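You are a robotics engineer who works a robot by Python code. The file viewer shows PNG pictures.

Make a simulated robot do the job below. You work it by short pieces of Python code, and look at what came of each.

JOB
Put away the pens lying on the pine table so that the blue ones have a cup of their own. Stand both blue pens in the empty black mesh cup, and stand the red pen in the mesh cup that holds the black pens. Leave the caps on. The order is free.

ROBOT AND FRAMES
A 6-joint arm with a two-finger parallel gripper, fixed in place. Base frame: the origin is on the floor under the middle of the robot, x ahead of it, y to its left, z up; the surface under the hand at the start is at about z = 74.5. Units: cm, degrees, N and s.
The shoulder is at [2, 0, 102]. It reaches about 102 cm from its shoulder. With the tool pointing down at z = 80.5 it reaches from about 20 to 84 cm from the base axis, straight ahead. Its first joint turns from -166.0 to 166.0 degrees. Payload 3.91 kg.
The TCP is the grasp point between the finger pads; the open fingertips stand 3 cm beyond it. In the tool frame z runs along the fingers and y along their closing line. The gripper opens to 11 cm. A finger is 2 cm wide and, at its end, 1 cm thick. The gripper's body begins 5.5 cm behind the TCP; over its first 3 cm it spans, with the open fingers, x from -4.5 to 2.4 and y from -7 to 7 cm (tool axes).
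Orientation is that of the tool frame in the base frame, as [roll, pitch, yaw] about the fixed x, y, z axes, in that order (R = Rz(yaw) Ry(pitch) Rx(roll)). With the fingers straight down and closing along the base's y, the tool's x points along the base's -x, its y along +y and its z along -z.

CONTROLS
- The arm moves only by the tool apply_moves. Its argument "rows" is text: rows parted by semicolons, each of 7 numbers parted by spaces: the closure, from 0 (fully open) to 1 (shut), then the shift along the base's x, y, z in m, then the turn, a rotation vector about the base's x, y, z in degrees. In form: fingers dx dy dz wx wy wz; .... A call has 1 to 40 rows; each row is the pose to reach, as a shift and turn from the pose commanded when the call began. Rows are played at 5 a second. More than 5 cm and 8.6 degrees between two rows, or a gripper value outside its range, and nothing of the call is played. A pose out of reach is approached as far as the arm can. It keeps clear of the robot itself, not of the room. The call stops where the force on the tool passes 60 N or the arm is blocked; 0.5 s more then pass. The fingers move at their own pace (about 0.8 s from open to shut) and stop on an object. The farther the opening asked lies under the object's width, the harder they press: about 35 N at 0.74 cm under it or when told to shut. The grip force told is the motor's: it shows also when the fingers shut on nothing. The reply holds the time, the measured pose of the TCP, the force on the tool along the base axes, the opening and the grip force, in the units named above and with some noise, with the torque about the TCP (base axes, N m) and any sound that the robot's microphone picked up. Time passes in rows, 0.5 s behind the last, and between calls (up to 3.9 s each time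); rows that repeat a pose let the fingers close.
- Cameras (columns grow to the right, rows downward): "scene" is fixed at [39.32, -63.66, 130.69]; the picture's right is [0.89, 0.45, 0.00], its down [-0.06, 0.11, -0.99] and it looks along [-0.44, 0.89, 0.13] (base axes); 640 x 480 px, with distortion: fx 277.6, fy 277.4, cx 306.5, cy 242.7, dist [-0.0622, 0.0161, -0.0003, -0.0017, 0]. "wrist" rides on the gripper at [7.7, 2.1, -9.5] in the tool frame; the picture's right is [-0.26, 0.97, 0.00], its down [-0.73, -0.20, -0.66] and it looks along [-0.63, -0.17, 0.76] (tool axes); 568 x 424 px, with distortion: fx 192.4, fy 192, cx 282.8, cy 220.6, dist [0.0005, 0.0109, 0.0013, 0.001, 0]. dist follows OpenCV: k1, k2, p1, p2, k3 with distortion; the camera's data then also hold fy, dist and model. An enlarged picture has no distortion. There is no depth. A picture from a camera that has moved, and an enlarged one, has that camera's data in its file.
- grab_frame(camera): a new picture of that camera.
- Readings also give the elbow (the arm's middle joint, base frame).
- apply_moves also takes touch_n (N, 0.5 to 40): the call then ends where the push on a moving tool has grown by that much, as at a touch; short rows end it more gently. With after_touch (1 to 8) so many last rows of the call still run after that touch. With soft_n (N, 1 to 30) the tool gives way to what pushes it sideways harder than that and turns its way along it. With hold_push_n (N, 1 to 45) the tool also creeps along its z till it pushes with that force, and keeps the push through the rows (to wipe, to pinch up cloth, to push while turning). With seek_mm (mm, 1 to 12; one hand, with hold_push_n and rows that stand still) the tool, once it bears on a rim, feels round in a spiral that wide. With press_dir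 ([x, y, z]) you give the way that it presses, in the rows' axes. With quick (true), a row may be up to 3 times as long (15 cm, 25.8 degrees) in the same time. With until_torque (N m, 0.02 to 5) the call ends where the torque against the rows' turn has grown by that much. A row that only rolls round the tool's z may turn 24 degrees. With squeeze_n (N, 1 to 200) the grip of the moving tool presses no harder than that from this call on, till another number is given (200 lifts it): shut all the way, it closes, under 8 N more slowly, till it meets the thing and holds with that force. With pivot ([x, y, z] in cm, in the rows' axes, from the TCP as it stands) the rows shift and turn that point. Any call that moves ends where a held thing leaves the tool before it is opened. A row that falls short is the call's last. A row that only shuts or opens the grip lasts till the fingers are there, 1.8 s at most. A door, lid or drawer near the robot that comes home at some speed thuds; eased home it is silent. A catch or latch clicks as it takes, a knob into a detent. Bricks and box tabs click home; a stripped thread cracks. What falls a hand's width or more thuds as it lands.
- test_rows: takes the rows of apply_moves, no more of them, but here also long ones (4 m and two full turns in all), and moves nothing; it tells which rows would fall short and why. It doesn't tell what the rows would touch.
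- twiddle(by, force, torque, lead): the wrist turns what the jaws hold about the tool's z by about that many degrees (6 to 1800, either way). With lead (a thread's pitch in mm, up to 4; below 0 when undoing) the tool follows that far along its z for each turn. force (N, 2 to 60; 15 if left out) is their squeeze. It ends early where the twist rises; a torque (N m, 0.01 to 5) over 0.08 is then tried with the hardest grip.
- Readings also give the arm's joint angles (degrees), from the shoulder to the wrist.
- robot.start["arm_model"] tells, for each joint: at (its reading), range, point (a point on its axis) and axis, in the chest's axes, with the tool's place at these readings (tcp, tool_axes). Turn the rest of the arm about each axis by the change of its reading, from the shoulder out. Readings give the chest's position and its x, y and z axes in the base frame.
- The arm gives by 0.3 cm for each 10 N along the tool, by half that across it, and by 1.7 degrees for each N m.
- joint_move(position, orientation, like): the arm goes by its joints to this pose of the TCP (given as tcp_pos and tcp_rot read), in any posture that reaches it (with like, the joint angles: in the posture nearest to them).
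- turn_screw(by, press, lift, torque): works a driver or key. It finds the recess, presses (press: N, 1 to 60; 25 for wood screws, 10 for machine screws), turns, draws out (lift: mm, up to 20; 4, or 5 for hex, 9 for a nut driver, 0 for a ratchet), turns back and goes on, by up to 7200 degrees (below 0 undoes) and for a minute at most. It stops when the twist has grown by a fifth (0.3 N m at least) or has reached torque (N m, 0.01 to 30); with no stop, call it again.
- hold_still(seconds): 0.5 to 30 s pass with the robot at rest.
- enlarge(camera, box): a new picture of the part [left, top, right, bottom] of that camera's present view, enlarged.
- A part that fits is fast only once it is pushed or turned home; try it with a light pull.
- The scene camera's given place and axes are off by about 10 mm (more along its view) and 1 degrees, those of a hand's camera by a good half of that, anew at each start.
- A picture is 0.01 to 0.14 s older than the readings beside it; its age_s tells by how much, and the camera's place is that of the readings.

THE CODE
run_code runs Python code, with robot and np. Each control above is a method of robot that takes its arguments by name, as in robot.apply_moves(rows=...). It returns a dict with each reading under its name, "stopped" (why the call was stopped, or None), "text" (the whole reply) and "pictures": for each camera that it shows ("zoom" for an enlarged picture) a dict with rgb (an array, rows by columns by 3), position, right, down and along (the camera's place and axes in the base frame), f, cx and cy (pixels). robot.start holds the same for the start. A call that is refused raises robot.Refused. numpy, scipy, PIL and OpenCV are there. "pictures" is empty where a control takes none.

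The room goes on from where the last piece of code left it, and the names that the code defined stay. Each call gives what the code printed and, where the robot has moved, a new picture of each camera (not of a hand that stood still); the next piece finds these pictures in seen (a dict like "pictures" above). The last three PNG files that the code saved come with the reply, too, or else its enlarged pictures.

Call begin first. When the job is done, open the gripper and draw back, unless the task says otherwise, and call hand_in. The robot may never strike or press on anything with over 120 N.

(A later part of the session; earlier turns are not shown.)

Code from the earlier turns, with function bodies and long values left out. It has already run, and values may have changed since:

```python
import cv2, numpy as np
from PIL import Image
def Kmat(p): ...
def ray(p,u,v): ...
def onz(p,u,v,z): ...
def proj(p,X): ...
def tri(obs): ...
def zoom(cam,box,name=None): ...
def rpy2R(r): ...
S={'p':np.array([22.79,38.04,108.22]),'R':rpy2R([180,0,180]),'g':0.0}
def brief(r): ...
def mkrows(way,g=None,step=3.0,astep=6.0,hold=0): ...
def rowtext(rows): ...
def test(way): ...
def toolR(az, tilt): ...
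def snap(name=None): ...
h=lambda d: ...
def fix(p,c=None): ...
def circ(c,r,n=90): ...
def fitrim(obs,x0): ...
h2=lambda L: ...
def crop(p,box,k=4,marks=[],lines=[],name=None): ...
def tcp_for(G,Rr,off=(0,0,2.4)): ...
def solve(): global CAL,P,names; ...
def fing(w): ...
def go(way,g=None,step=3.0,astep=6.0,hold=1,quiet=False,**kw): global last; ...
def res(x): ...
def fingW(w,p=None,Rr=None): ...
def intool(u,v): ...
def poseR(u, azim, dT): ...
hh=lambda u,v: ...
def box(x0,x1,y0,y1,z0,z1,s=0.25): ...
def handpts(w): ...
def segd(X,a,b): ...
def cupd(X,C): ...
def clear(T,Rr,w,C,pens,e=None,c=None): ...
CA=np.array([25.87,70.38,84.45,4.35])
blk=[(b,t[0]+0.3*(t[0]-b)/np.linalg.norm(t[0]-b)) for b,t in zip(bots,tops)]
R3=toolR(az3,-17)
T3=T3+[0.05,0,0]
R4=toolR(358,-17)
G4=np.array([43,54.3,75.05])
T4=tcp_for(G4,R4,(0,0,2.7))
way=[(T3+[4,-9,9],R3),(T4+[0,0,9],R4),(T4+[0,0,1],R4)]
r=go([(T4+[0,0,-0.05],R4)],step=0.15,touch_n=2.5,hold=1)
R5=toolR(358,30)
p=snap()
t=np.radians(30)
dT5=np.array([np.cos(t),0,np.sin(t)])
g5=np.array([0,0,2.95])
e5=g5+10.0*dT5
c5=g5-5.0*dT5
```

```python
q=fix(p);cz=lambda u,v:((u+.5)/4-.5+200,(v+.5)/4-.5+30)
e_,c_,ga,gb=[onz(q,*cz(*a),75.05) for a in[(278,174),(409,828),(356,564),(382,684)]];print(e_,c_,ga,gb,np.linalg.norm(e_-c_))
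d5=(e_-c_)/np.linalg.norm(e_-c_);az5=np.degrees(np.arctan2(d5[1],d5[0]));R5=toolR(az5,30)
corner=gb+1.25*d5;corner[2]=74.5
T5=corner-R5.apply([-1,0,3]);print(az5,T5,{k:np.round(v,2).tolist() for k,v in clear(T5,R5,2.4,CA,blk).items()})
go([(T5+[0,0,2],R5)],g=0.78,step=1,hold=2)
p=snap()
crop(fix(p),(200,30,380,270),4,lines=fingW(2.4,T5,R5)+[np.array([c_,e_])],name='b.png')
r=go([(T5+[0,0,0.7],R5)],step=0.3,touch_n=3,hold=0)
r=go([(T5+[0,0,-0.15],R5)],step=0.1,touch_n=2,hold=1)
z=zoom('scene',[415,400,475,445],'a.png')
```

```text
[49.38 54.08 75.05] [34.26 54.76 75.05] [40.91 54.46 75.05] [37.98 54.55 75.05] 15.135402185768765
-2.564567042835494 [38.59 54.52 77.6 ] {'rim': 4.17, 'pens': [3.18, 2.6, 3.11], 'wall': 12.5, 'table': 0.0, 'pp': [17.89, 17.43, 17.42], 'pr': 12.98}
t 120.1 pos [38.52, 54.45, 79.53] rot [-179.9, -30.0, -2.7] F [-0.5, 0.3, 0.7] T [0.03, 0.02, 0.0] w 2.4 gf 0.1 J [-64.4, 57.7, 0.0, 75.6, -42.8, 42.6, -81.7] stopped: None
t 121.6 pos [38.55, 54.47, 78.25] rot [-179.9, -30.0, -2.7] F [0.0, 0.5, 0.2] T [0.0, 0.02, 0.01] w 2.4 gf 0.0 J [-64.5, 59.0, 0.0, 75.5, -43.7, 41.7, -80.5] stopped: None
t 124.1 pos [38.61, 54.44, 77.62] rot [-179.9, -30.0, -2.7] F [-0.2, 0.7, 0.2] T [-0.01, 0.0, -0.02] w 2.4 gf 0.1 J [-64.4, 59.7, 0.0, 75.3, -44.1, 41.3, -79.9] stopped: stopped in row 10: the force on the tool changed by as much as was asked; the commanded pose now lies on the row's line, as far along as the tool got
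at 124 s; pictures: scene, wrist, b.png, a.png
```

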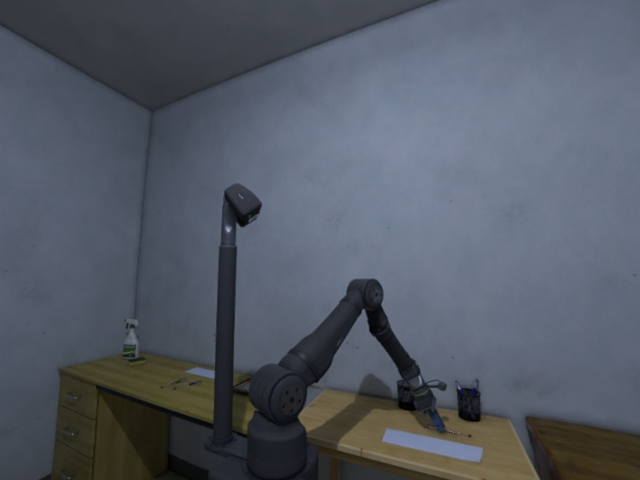

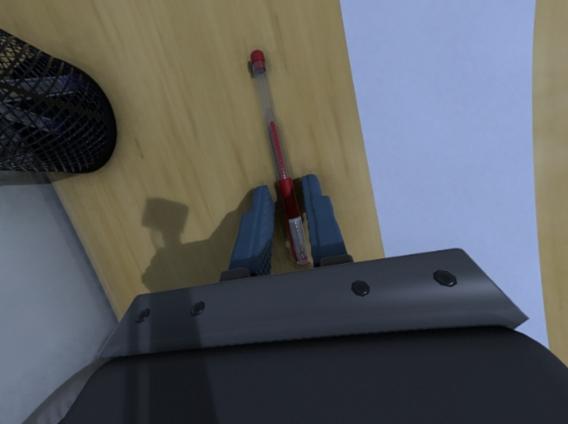

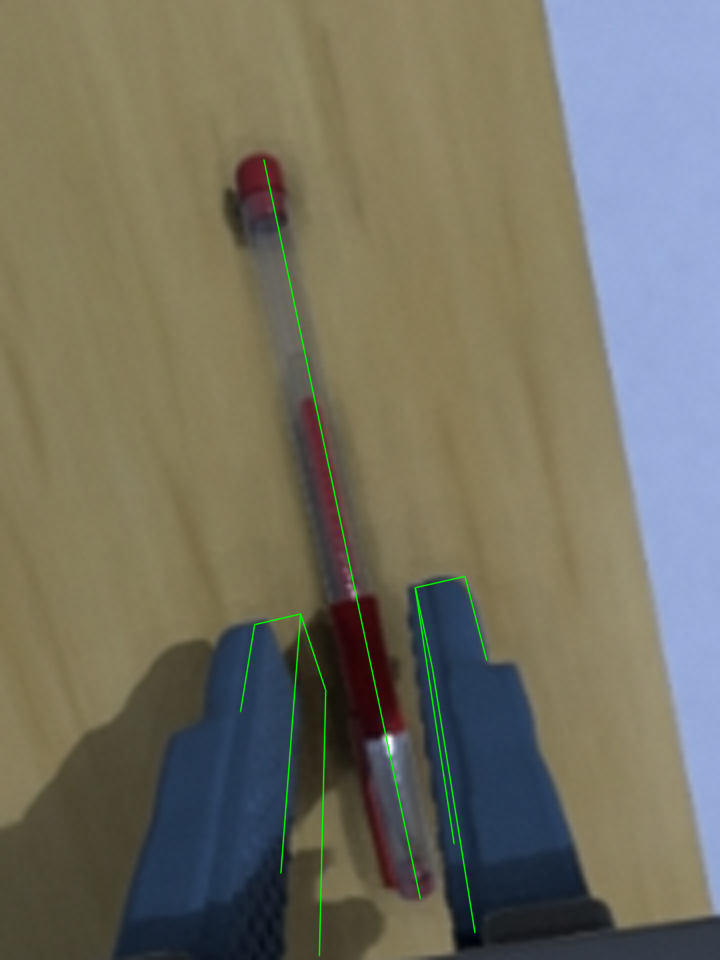

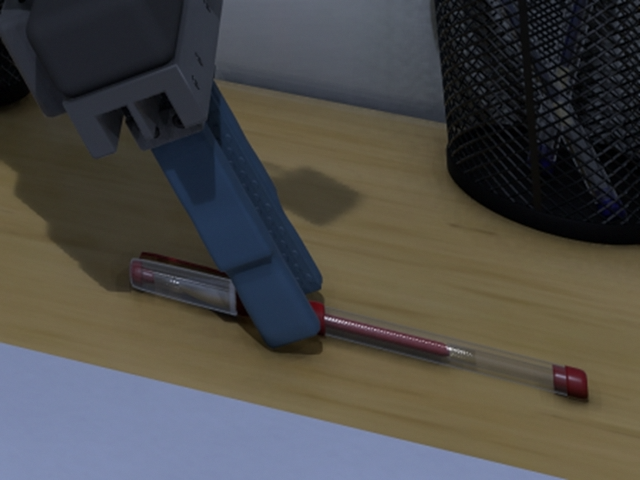

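```python
T5=S['p']+[0,0,0.04]
r=go([(T5,R5)],g=1.0,hold=5,squeeze_n=18)
pG=snap()
r=go([(T5+[0,0,3],R5)],step=0.6,hold=2)
p=snap()
e5=R5.inv().apply(e_-T5);c5=R5.inv().apply(c_-T5);print(e5,c5);e5[1]=c5[1]=0;dT5=(e5-c5)/np.linalg.norm(e5-c5)
crop(fix(p),(200,30,380,270),4,lines=[R5.apply(np.array([c5,e5]))+S['p']],name='b.png')
z=zoom('scene',[415,395,475,440],'a.png')
```

```text
t 126.5 pos [38.61, 54.44, 77.62] rot [-179.9, -30.0, -2.7] F [-0.1, 0.3, -0.4] T [0.03, 0.0, 0.01] w 0.99 gf 16.9 J [-64.4, 59.7, 0.0, 75.3, -44.1, 41.3, -79.9] stopped: None
t 128.1 pos [38.56, 54.34, 80.76] rot [-179.9, -30.0, -2.7] F [-0.1, 0.3, -0.2] T [0.02, -0.03, -0.03] w 0.99 gf 16.9 J [-64.4, 56.5, 0.0, 76.0, -42.2, 43.1, -82.6] stopped: None
[ 8.03 -0.13  7.65] [-5.08 -0.13  0.08]
at 128 s; pictures: scene, wrist, b.png, a.png
```

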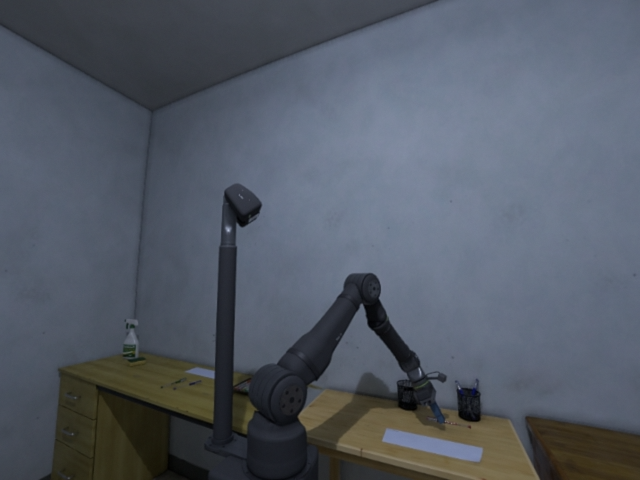

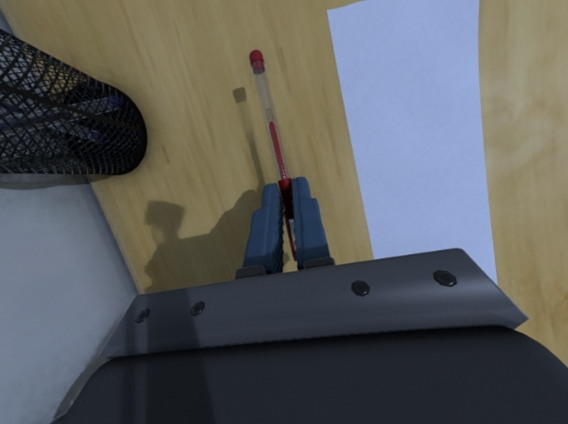

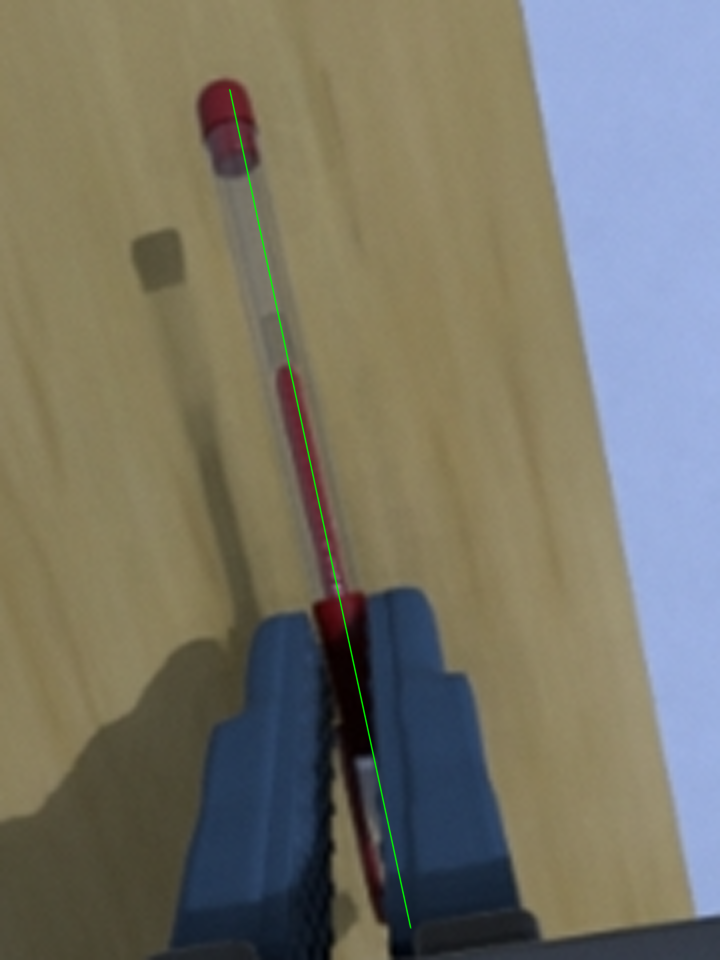

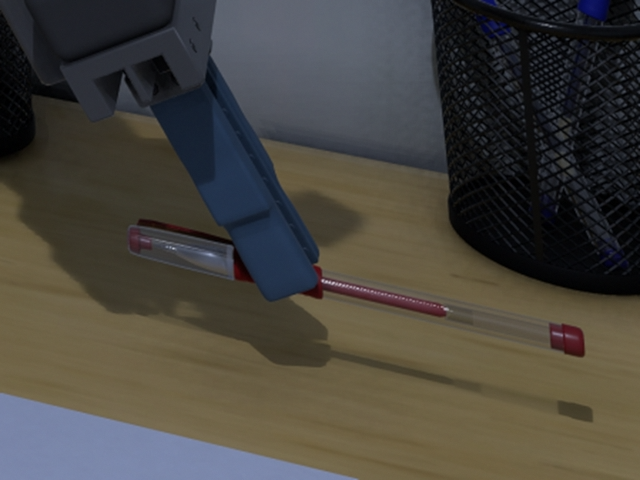

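```python
for lx,ly,azm,b in [(0,10,55,[23.35,69.2,76.2]),(2,10,55,[23.3,69.2,76.2]),(3,9,52,[23.2,69.3,76.1]),(4,10,55,[23.2,69.2,76.1]),(4,6,52,[23.2,69.3,76.1]),(2,8,55,[23.3,69.2,76.1])]:
    u=np.array([np.tan(np.radians(lx)),np.tan(np.radians(ly)),1]);Rr=poseR(u,azm,dT5);T=np.array(b)-Rr.apply(e5)
    c=clear(T,Rr,2.0,CA,blk,e5,c5)
    print(lx,ly,azm,T,{k:np.round(v,2).tolist() for k,v in c.items()},[round(min(clear(T+[0,0,dz],Rr,1,CA,blk,e5,c5)['pens']),2) for dz in (1,2,4,7,10)])
u=np.array([np.tan(np.radians(2)),np.tan(np.radians(9)),1]);RA=poseR(u,55,dT5);TA=np.array([23.3,69.2,76.15])-RA.apply(e5)
Rm2=toolR(238,0)
way=[(S['p']+[0,-1,19],R5),([28,53,102],Rm2),(TA+[-3,-8,14],RA),(TA+[0,0,14],RA),(TA,RA)]
test(way);
```

```text
0 10 55 [21.84 68.98 87.18] {'rim': -0.2, 'pens': [1.32, 2.03, 2.91], 'wall': 2.5, 'table': 9.2, 'pp': [0.39, 1.56, 2.77], 'pr': 0.85} [np.float64(2.21), np.float64(2.74), np.float64(3.67), np.float64(5.42), np.float64(7.55)]
2 10 55 [22.17 68.98 87.22] {'rim': -0.2, 'pens': [1.2, 1.82, 2.66], 'wall': 2.5, 'table': 9.7, 'pp': [0.31, 1.48, 2.69], 'pr': 0.8} [np.float64(2.08), np.float64(2.53), np.float64(3.47), np.float64(5.32), np.float64(7.46)]
3 9 52 [22.15 68.97 87.13] {'rim': -0.15, 'pens': [1.06, 1.74, 2.64], 'wall': 2.5, 'table': 9.6, 'pp': [0.33, 1.5, 2.7], 'pr': 0.75} [np.float64(1.96), np.float64(2.5), np.float64(3.43), np.float64(5.19), np.float64(7.33)]
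4 10 55 [22.45 68.98 87.16] {'rim': -0.07, 'pens': [1.04, 1.59, 2.43], 'wall': 2.5, 'table': 9.9, 'pp': [0.27, 1.44, 2.64], 'pr': 0.71} [np.float64(1.85), np.float64(2.28), np.float64(3.24), np.float64(5.17), np.float64(7.3)]
4 6 52 [22.35 68.38 87.11] {'rim': 0.07, 'pens': [0.64, 1.43, 2.4], 'wall': 3.0, 'table': 9.3, 'pp': [0.3, 1.47, 2.68], 'pr': 0.75} [np.float64(1.56), np.float64(2.09), np.float64(2.97), np.float64(4.79), np.float64(7.03)]
2 8 55 [22.17 68.59 87.11] {'rim': -0.14, 'pens': [0.92, 1.65, 2.59], 'wall': 2.8, 'table': 9.3, 'pp': [0.33, 1.51, 2.72], 'pr': 0.8} [np.float64(1.81), np.float64(2.29), np.float64(3.18), np.float64(5.04), np.float64(7.22)]
every row is in reach
at 128 s; pictures: scene, wrist
```

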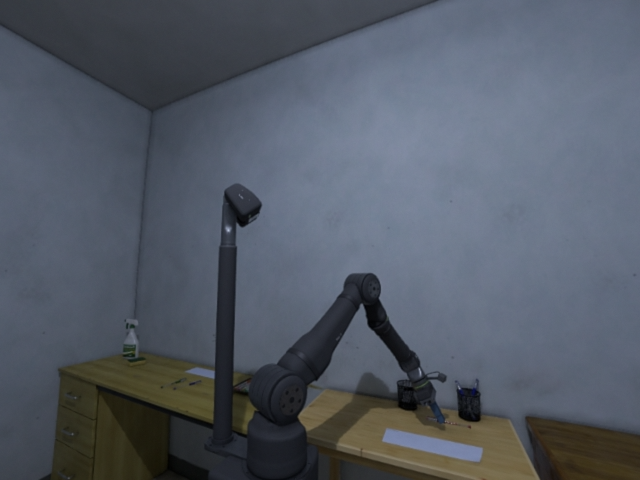

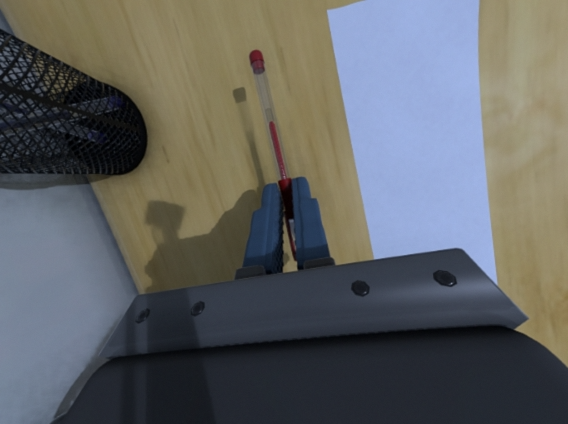

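```python
u=np.array([np.tan(np.radians(4)),np.tan(np.radians(9)),1]);RA=poseR(u,55,dT5);TA=np.array([23.25,69.2,76.55])-RA.apply(e5)
print(TA,{k:np.round(v,2).tolist() for k,v in clear(TA,RA,1.9,CA,blk,e5,c5).items()})
go([(S['p']+[0,-1,19],R5)],step=2.5,quiet=True)
go([([28,53,103],Rm2)],astep=5)
go([(TA+[-3,-8,14],RA)],astep=3.5,hold=2)
p=snap()
crop(fix(p),(140,0,380,200),4,lines=[circ(CA[:3],CA[3])]+[np.array(b) for b in blk],marks=[S['p']+RA.apply(e5)],name='a.png')
go([(TA+[-1,0,14],RA),(TA+[0,0,9.5],RA)],step=1.2,hold=2)
p=snap()
crop(fix(p),(140,0,380,200),4,lines=[circ(CA[:3],CA[3])]+[np.array(b) for b in blk],marks=[S['p']+RA.apply(e5)],name='b.png')
z=zoom('scene',[365,345,435,420],'c.png')
```

```text
[22.5  68.78 87.6 ] {'rim': 0.3, 'pens': [1.12, 1.74, 2.54], 'wall': 2.7, 'table': 10.3, 'pp': [0.27, 1.45, 2.65], 'pr': 0.76}
t 135.7 pos [27.75, 53.07, 102.96] rot [-179.8, -0.1, -122.0] F [0.3, 0.1, 0.1] T [0.01, 0.03, 0.01] w 0.99 gf 17.0 J [-64.1, 35.1, 0.0, 72.0, -0.2, 73.0, 6.2] stopped: None
t 139.2 pos [19.35, 60.89, 101.65] rot [-176.9, 50.2, -122.6] F [-1.0, 0.2, -0.4] T [-0.01, 0.0, 0.0] w 0.99 gf 17.2 J [-80.7, 29.2, 0.0, 96.0, -69.8, 22.0, 84.0] stopped: None
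t 142.0 pos [22.45, 68.73, 97.07] rot [-177.0, 50.2, -122.5] F [-0.1, 0.8, 0.2] T [0.02, 0.0, 0.01] w 0.99 gf 16.9 J [-78.8, 42.0, 0.0, 82.3, -67.5, 20.9, 80.5] stopped: None
at 142 s; pictures: scene, wrist, a.png, b.png, c.png
```

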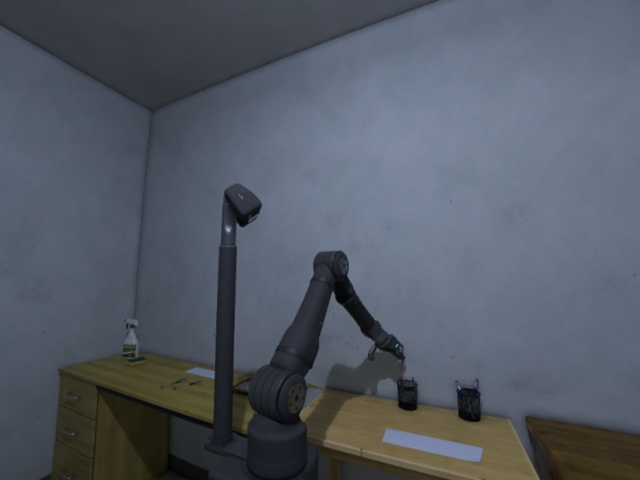

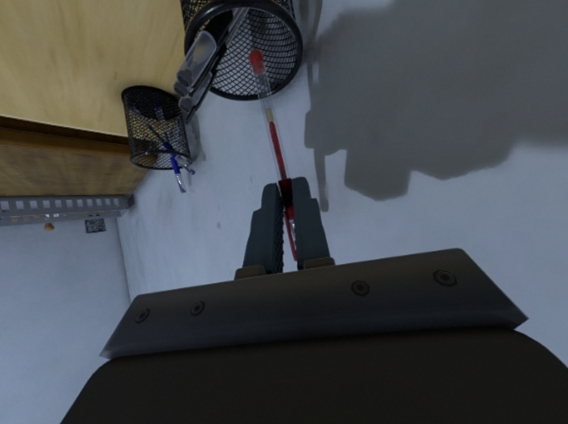

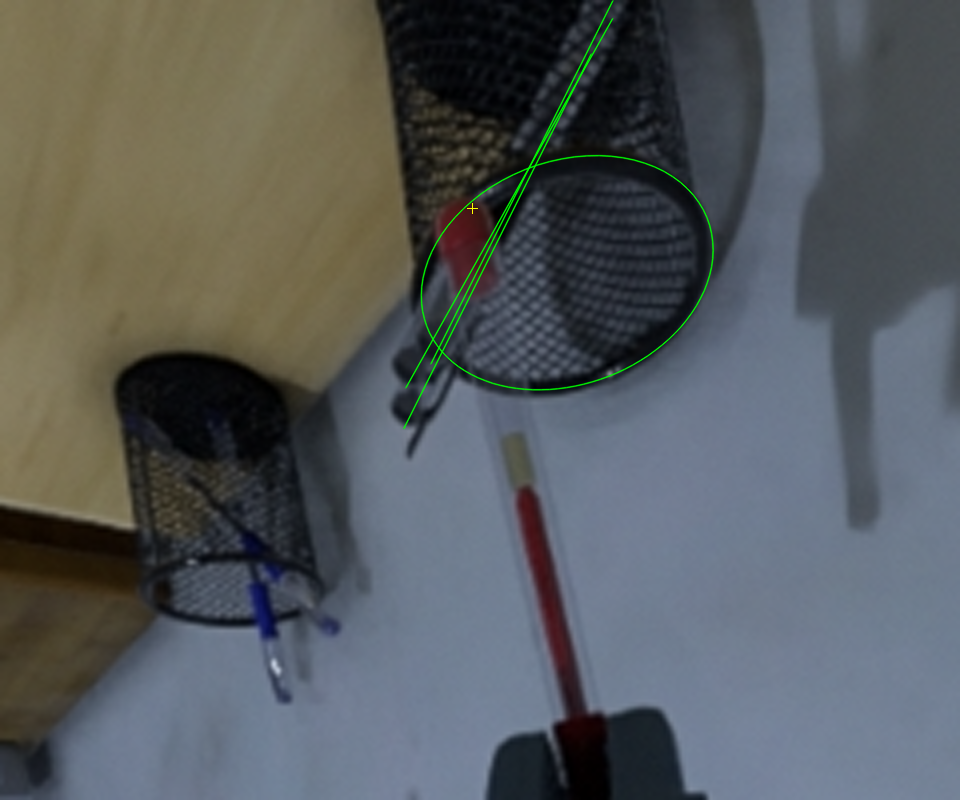

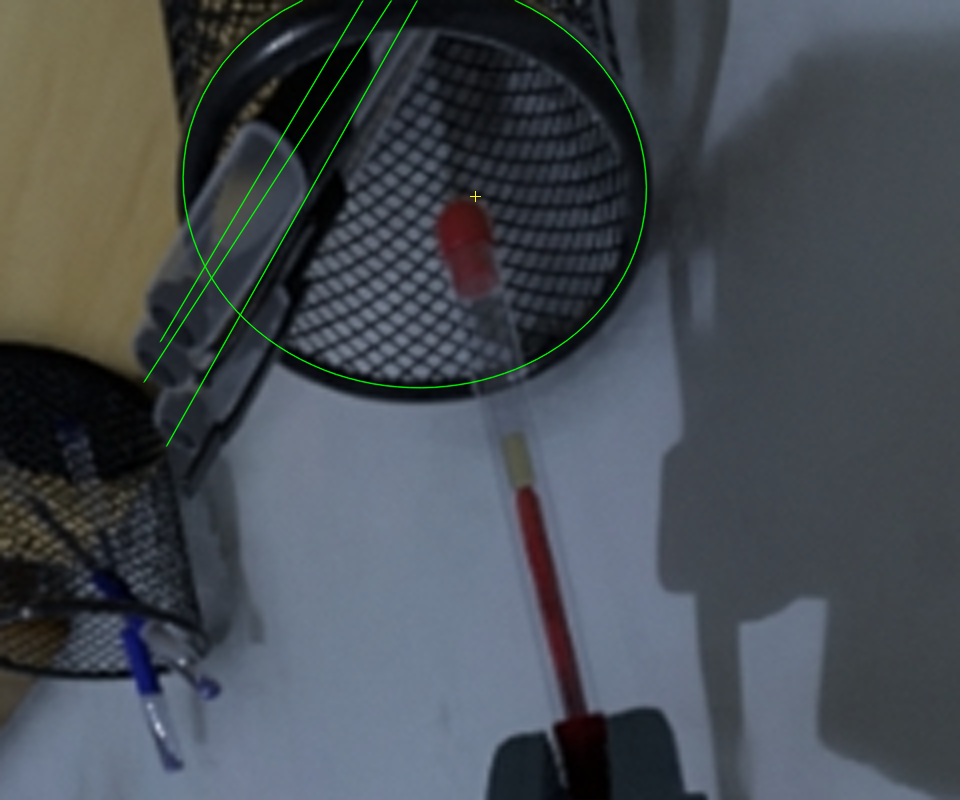

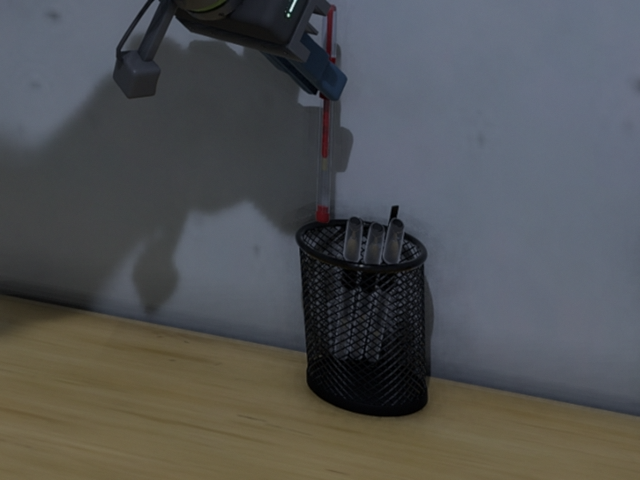

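```python
r=go([(TA+[0.1,0,4],RA)],step=0.4,hold=2,touch_n=2.5)
p=snap()
crop(fix(p),(140,0,380,240),4,name='b.png')
z=zoom('scene',[375,355,435,420],'c.png')
```

```text
t 145.4 pos [22.51, 68.8, 91.48] rot [-177.0, 50.2, -122.5] F [-0.5, 0.0, 0.0] T [-0.01, -0.02, 0.03] w 0.99 gf 16.7 J [-78.8, 47.2, 0.0, 83.1, -83.2, 19.4, 97.2] stopped: None
at 145 s; pictures: scene, wrist, b.png, c.png
```

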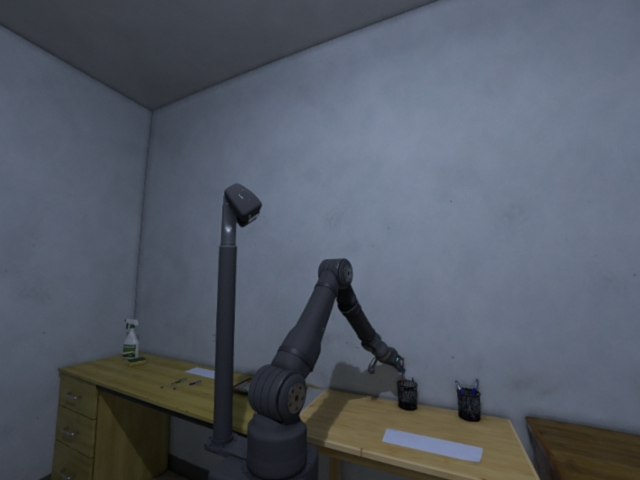

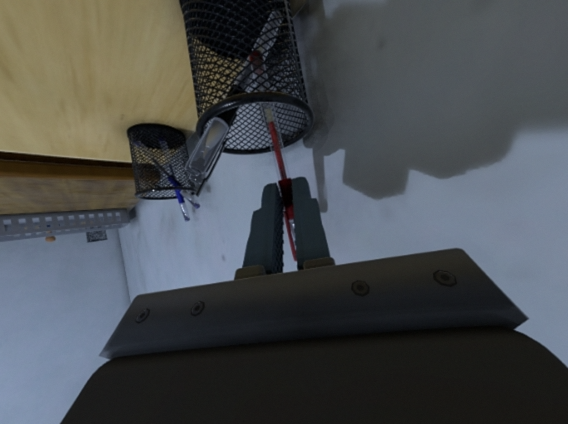

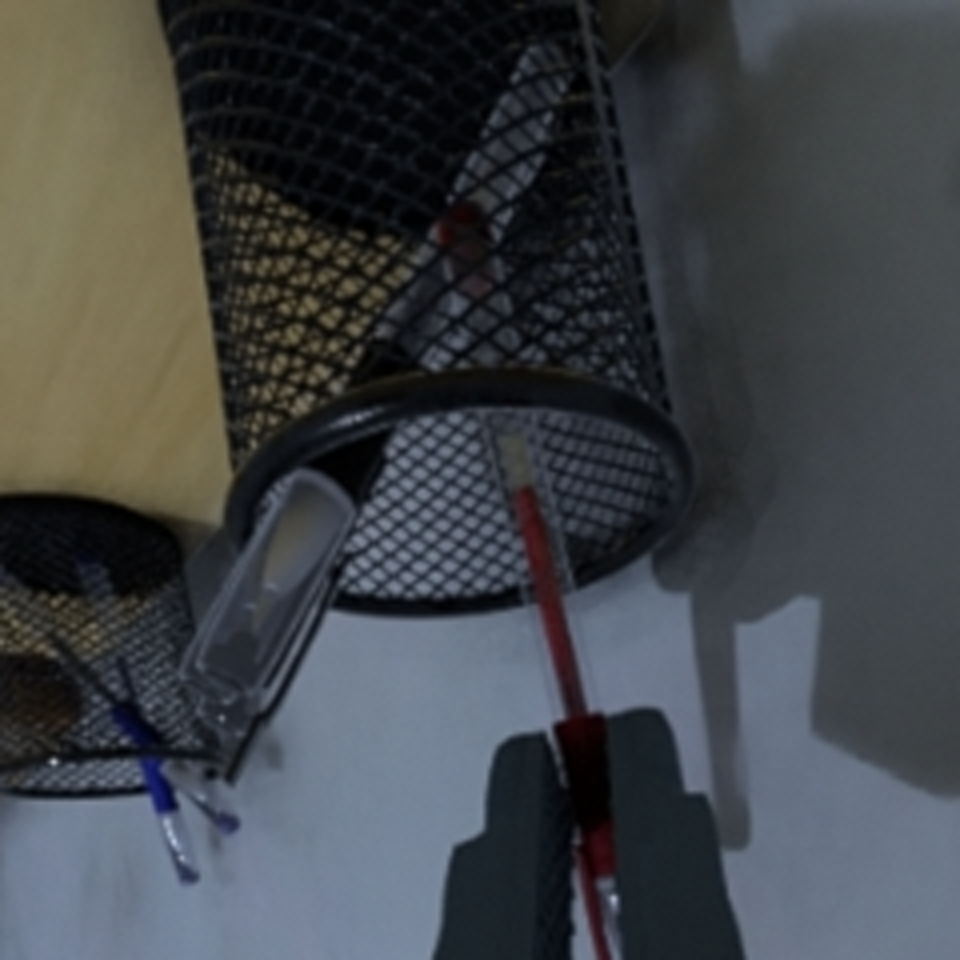

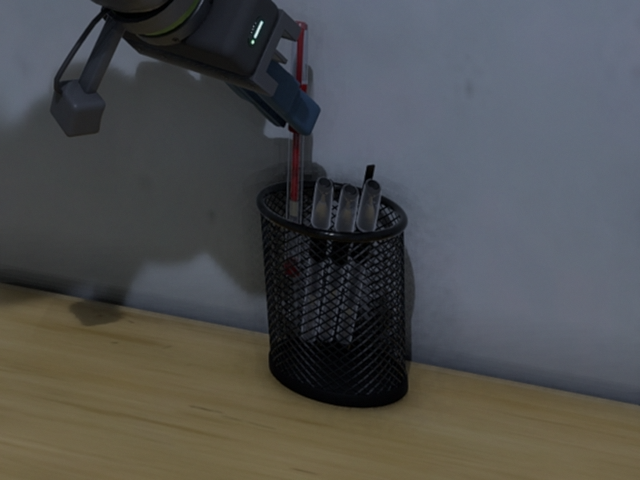

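```python
r=go([(TA+[0.1,0,0.05],RA)],step=0.3,hold=2,touch_n=2.5)
p=snap()
crop(fix(p),(140,0,380,260),4,name='b.png')
z=zoom('scene',[375,360,435,420],'c.png')
```

```text
t 148.8 pos [22.49, 68.84, 87.83] rot [-177.0, 50.2, -122.5] F [0.3, -0.1, -0.2] T [-0.03, 0.0, -0.01] w 0.99 gf 16.9 J [-78.8, 51.0, 0.0, 83.2, -94.3, 19.3, 108.9] stopped: None
at 149 s; pictures: scene, wrist, b.png, c.png
```

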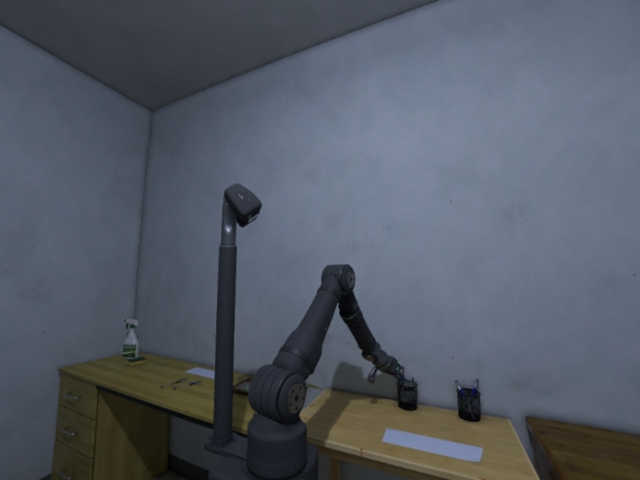

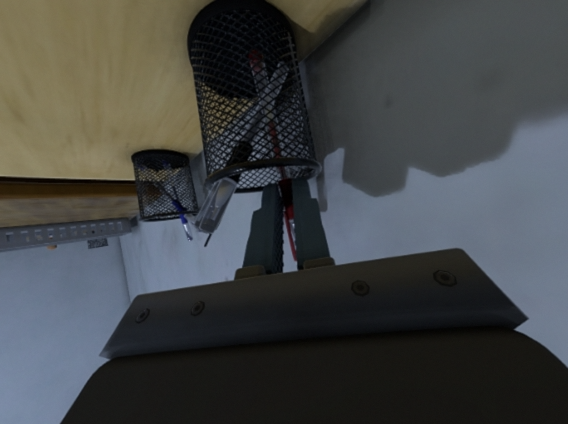

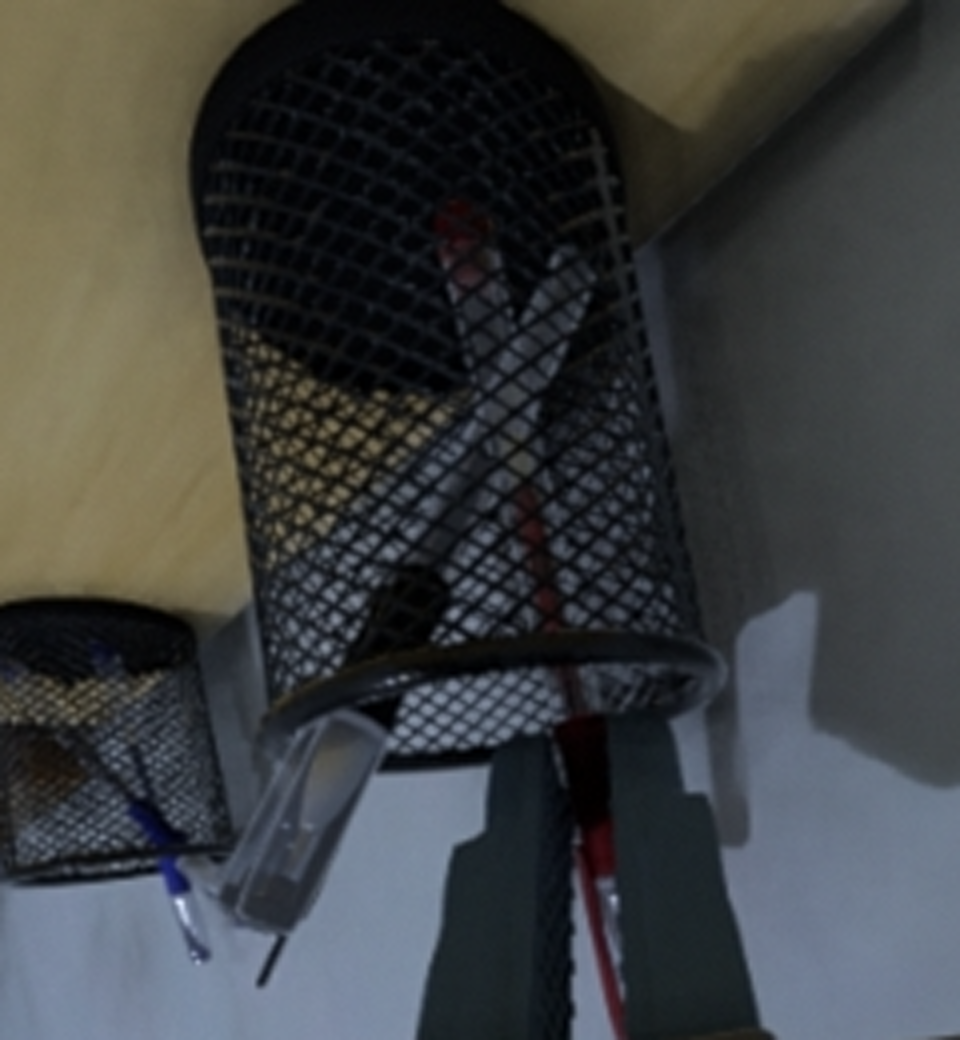

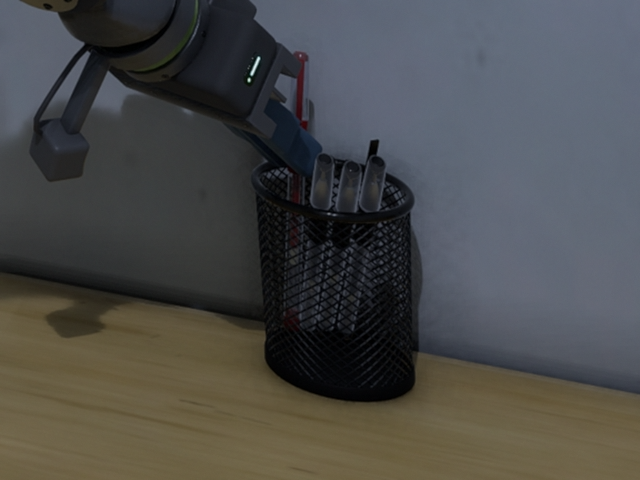

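```python
r=go([(S['p']+[0.05,0,-0.25],RA)],step=0.15,hold=1,touch_n=2.5)
r=go([(S['p'],RA)],g=0.8,hold=4)
z=zoom('scene',[375,360,435,420],'a.png')
r=go([(S['p']+RA.apply([0,0,-3])+[0,0,0.5],RA),(S['p']+RA.apply([0,0,-9])+[0,0,3],RA)],step=1,hold=1)
p=snap()
crop(fix(p),(140,0,380,260),4,name='b.png')
z=zoom('scene',[375,360,435,420],'c.png')
```

```text
t 149.6 pos [22.58, 68.88, 87.46] rot [-177.0, 50.2, -122.5] F [0.9, -0.8, -0.3] T [0.01, 0.01, -0.01] w 0.99 gf 16.6 J [-78.8, 51.1, 0.0, 83.3, -95.1, 19.3, 109.8] stopped: None
t 151.2 pos [22.58, 68.88, 87.47] rot [-177.0, 50.2, -122.5] F [0.7, -0.3, 0.6] T [0.01, -0.04, -0.02] w 2.17 gf 0.2 J [-78.8, 51.1, 0.0, 83.3, -95.1, 19.3, 109.7] stopped: None
t 154.0 pos [18.51, 63.3, 96.13] rot [-176.9, 50.2, -122.6] F [-1.1, 1.0, 0.0] T [-0.02, 0.01, 0.0] w 2.17 gf 0.2 J [-82.1, 36.6, 0.0, 93.9, -82.6, 21.9, 98.8] stopped: None
at 154 s; pictures: scene, wrist, a.png, b.png, c.png
```

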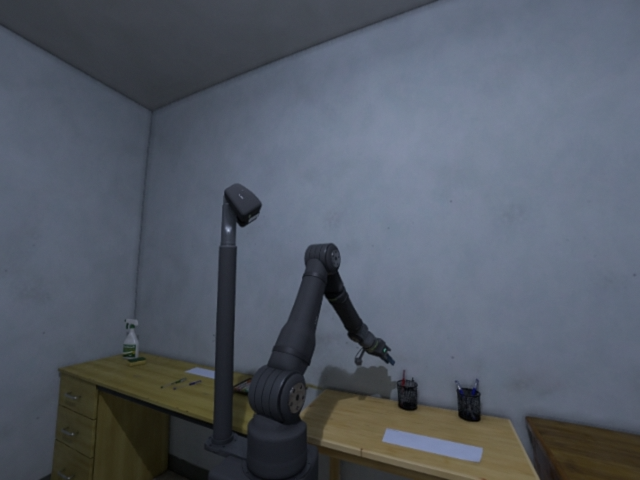

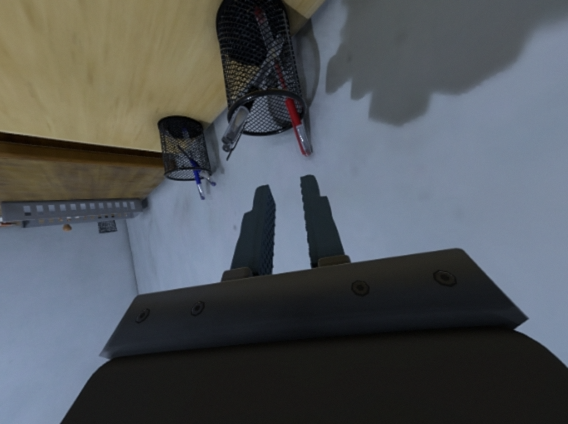

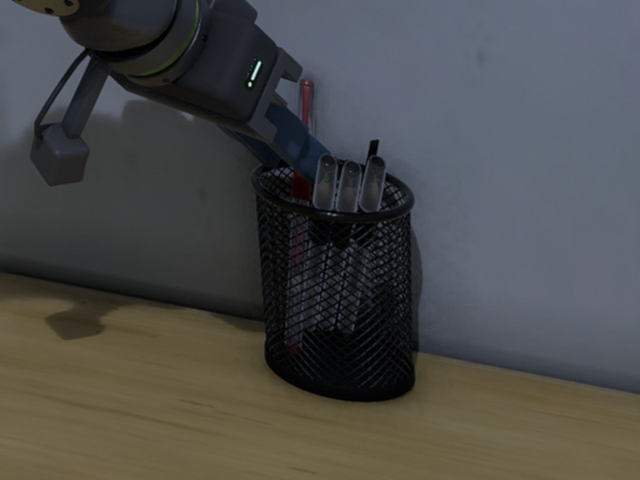

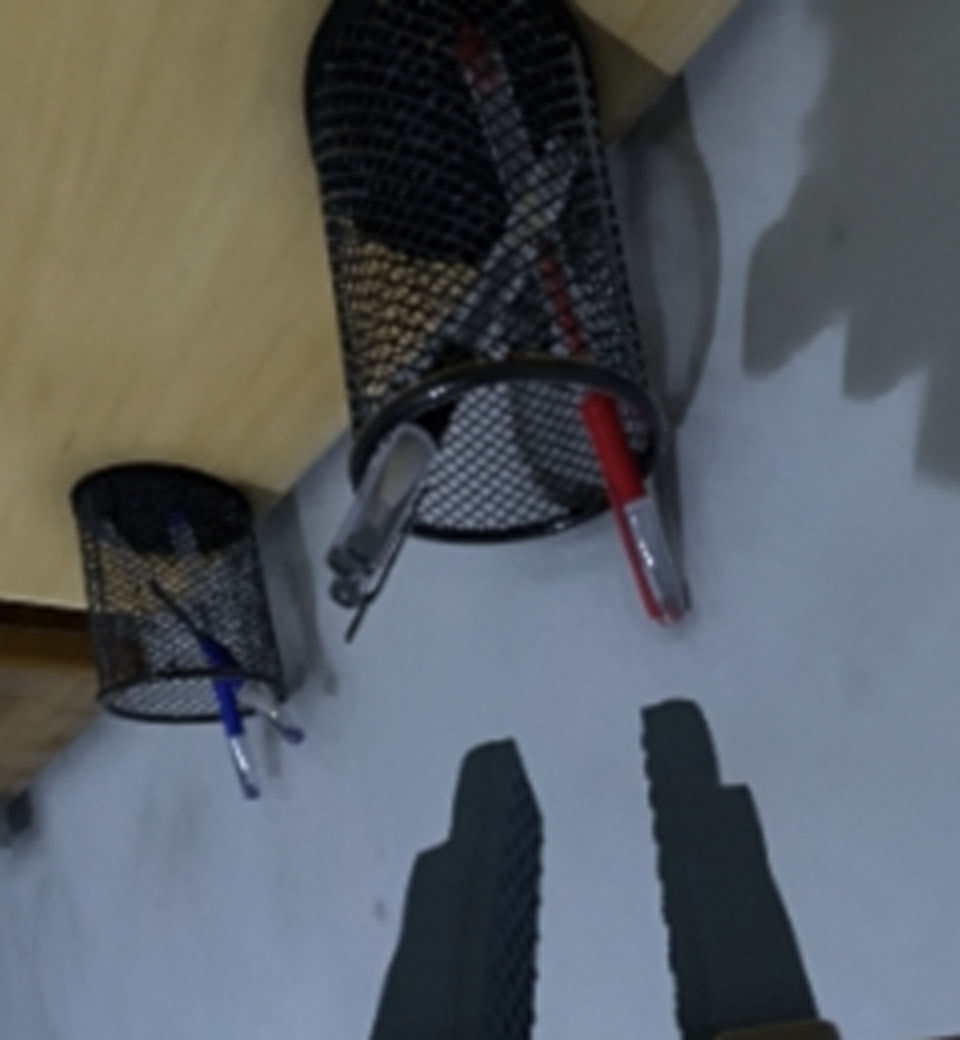

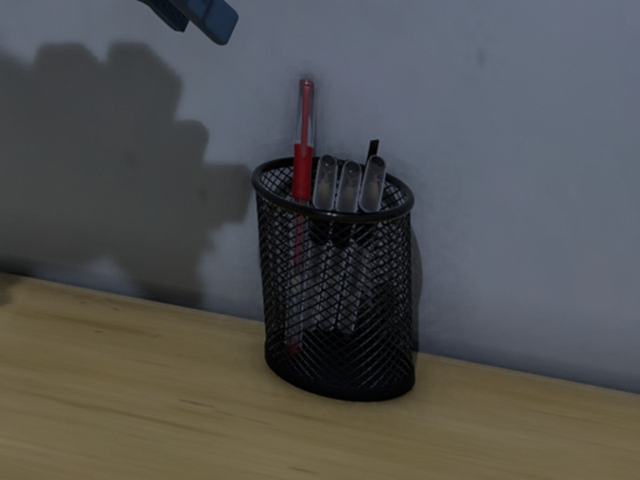

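```python
go([([19,58,103],RA)],quiet=True)
go([([27,56,103],toolR(225,0))],astep=4,quiet=True)
go([([31,64,99],toolR(185,22))],g=0.0,hold=3)
pA2=snap()
uv=proj(fix(pA2),[25.3,71,84])[0];print(uv)
zA2=zoom('wrist',[int(uv[0]-75),max(0,int(uv[1]-65)),int(uv[0]+75),max(0,int(uv[1]-65))+120])
im=zA2['rgb'].astype(float);Image.fromarray(cv2.resize((255*(im/255)**0.7).astype(np.uint8),None,fx=1.7,fy=1.7)).save('a.png')
z=zoom('scene',[360,350,520,470],'b.png')
```

```text
t 160.5 pos [30.94, 64.18, 99.04] rot [-179.9, -22.0, -175.0] F [0.1, 0.2, 0.5] T [0.02, 0.01, 0.0] w 11.02 gf 0.0 J [-60.5, 60.3, 0.0, 36.1, 18.1, 96.2, 55.5] stopped: None
[347.98 125.41]
at 161 s; pictures: scene, wrist, a.png, b.png
```

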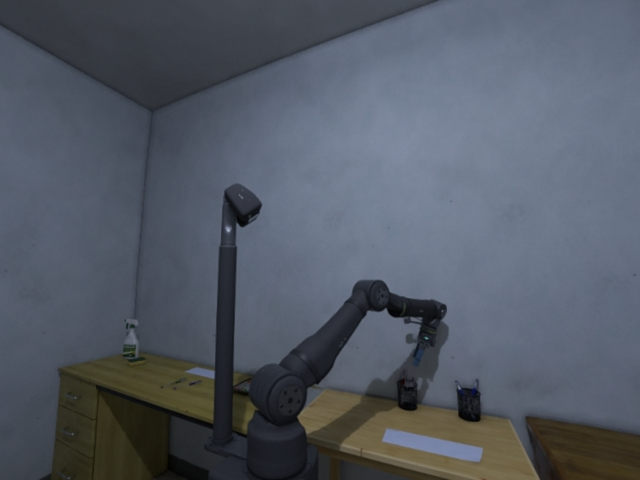

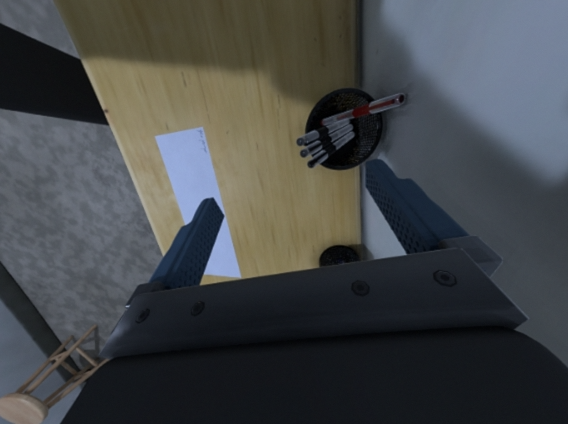

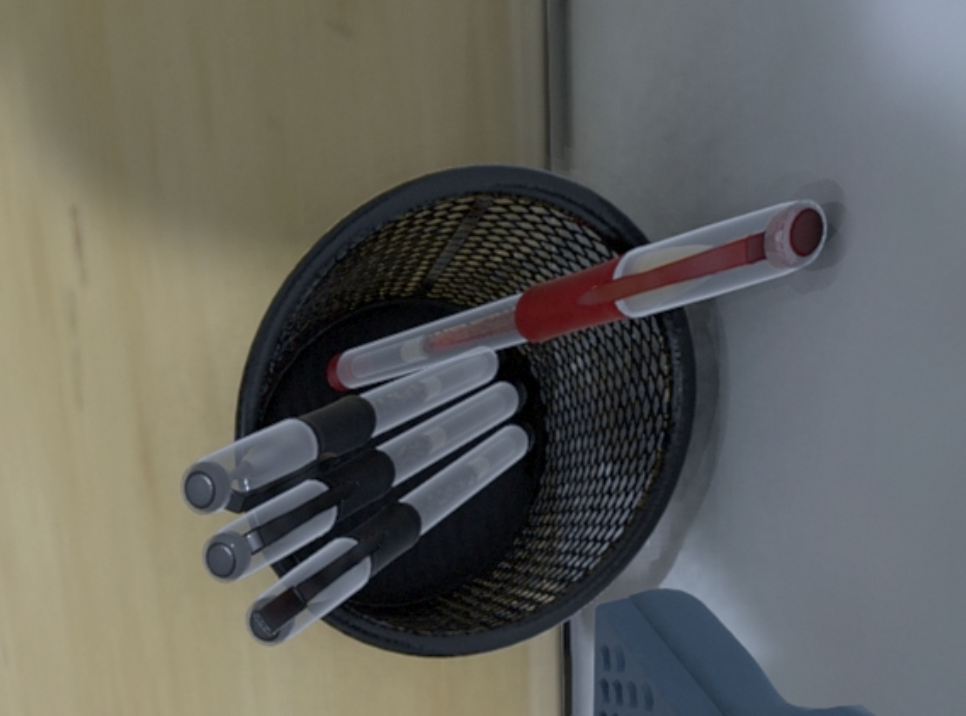

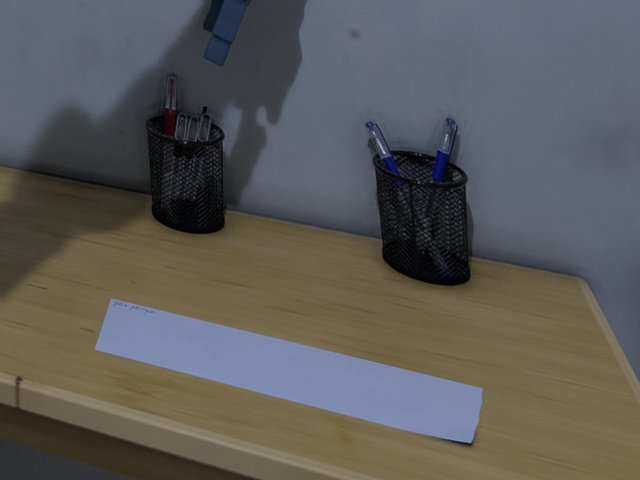

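```python
go([([40,56,104],toolR(270,-10))],astep=5,hold=2)
p=snap();uv=proj(fix(p),[50.2,70.4,83])[0];print(uv)
z=zoom('wrist',[int(uv[0]-55),int(uv[1]-45),int(uv[0]+55),int(uv[1]+45)])
im=z['rgb'].astype(float);Image.fromarray((255*(im/255)**0.7).astype(np.uint8)).save('c.png')
go([([22.8,42,110],toolR(255,5))],astep=5,hold=2)
r=robot.hold_still(seconds=3);brief(r)
snap('a.png')
z=zoom('scene',[290,340,550,480],'b.png')
```

```text
t 164.7 pos [39.87, 56.02, 104.01] rot [-179.9, 10.2, -90.3] F [-0.3, -0.9, 0.2] T [0.01, 0.02, 0.03] w 11.02 gf 0.0 J [-54.2, 42.4, 0.0, 59.1, 6.1, 70.4, -37.1] stopped: None
[249.11 190.14]
t 166.8 pos [22.65, 42.07, 110.0] rot [-180.0, -4.9, -105.0] F [0.8, 0.2, 0.3] T [0.0, 0.0, -0.01] w 11.02 gf 0.1 J [-64.1, 18.3, 0.0, 85.2, -1.0, 81.3, -10.6] stopped: None
t 169.8 pos [22.68, 42.1, 109.99] rot [179.9, -5.0, -104.9] F [0.5, 0.6, 0.3] T [-0.01, -0.01, -0.03] w 11.02 gf 0.1 J [-64.1, 18.4, 0.0, 85.2, -1.0, 81.3, -10.7] stopped: None
at 170 s; pictures: scene, wrist, c.png, a.png, b.png
```

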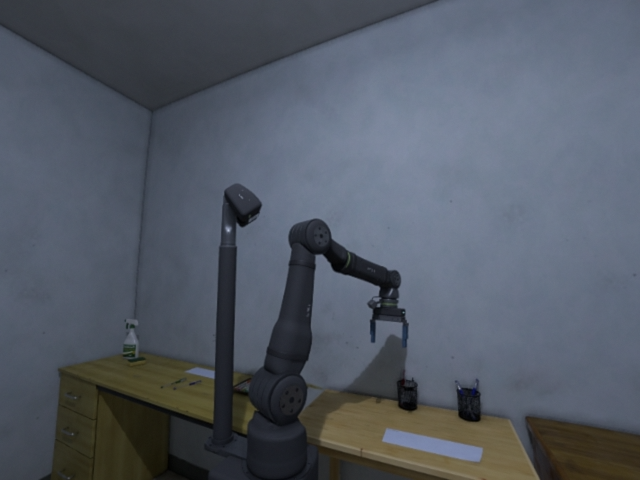

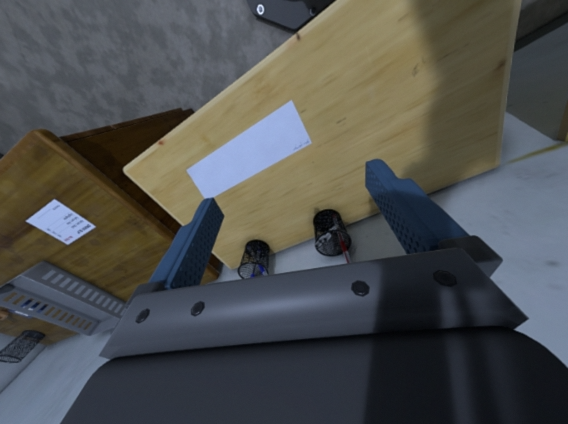

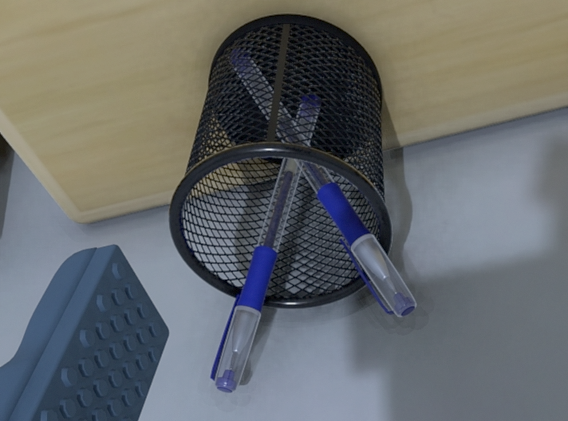

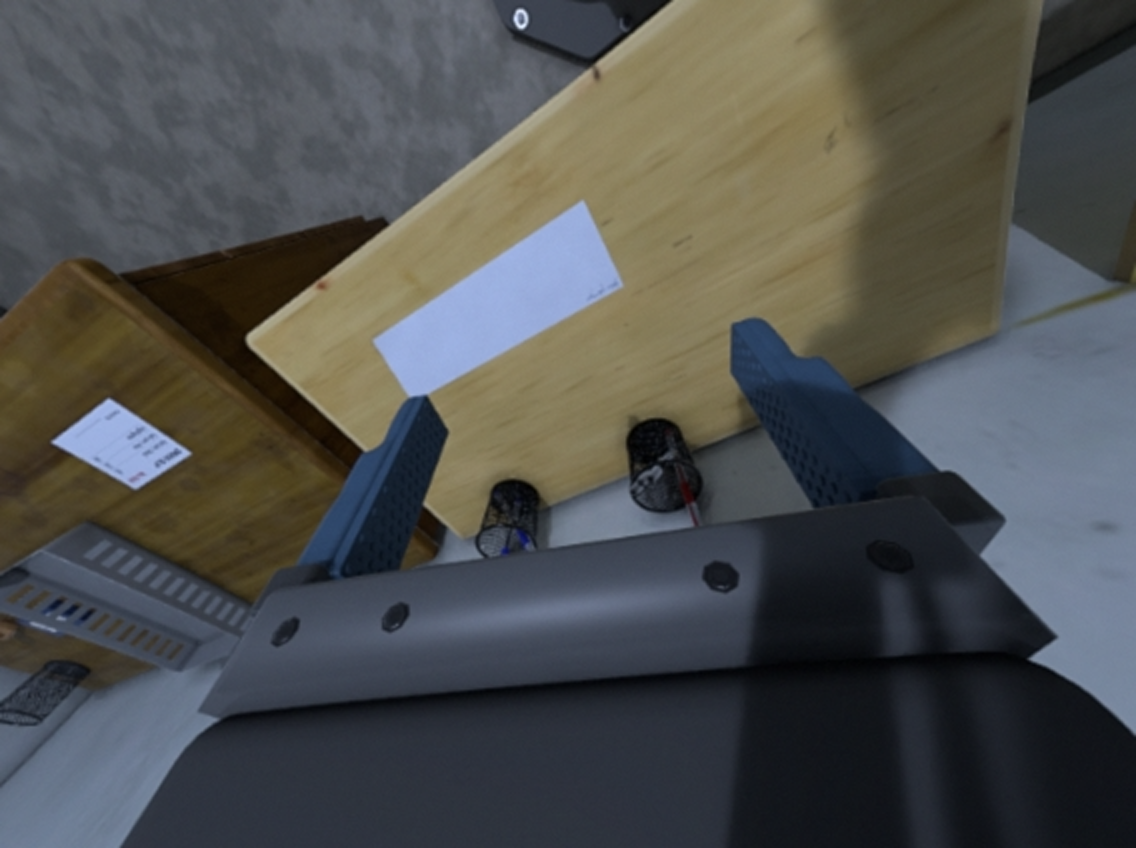

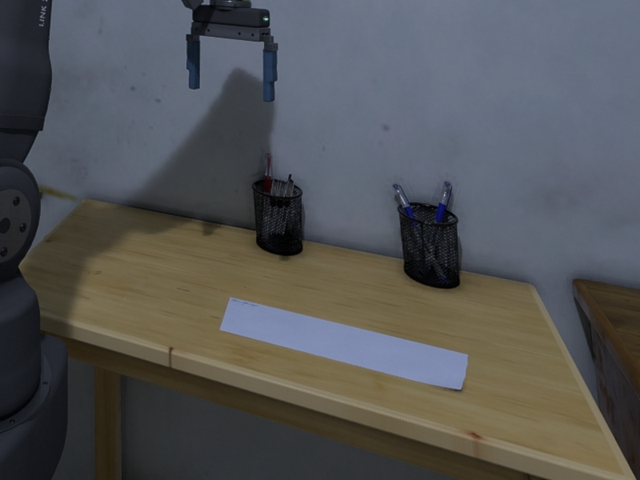

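Request:
hand_in()

```text
Handed in.
```

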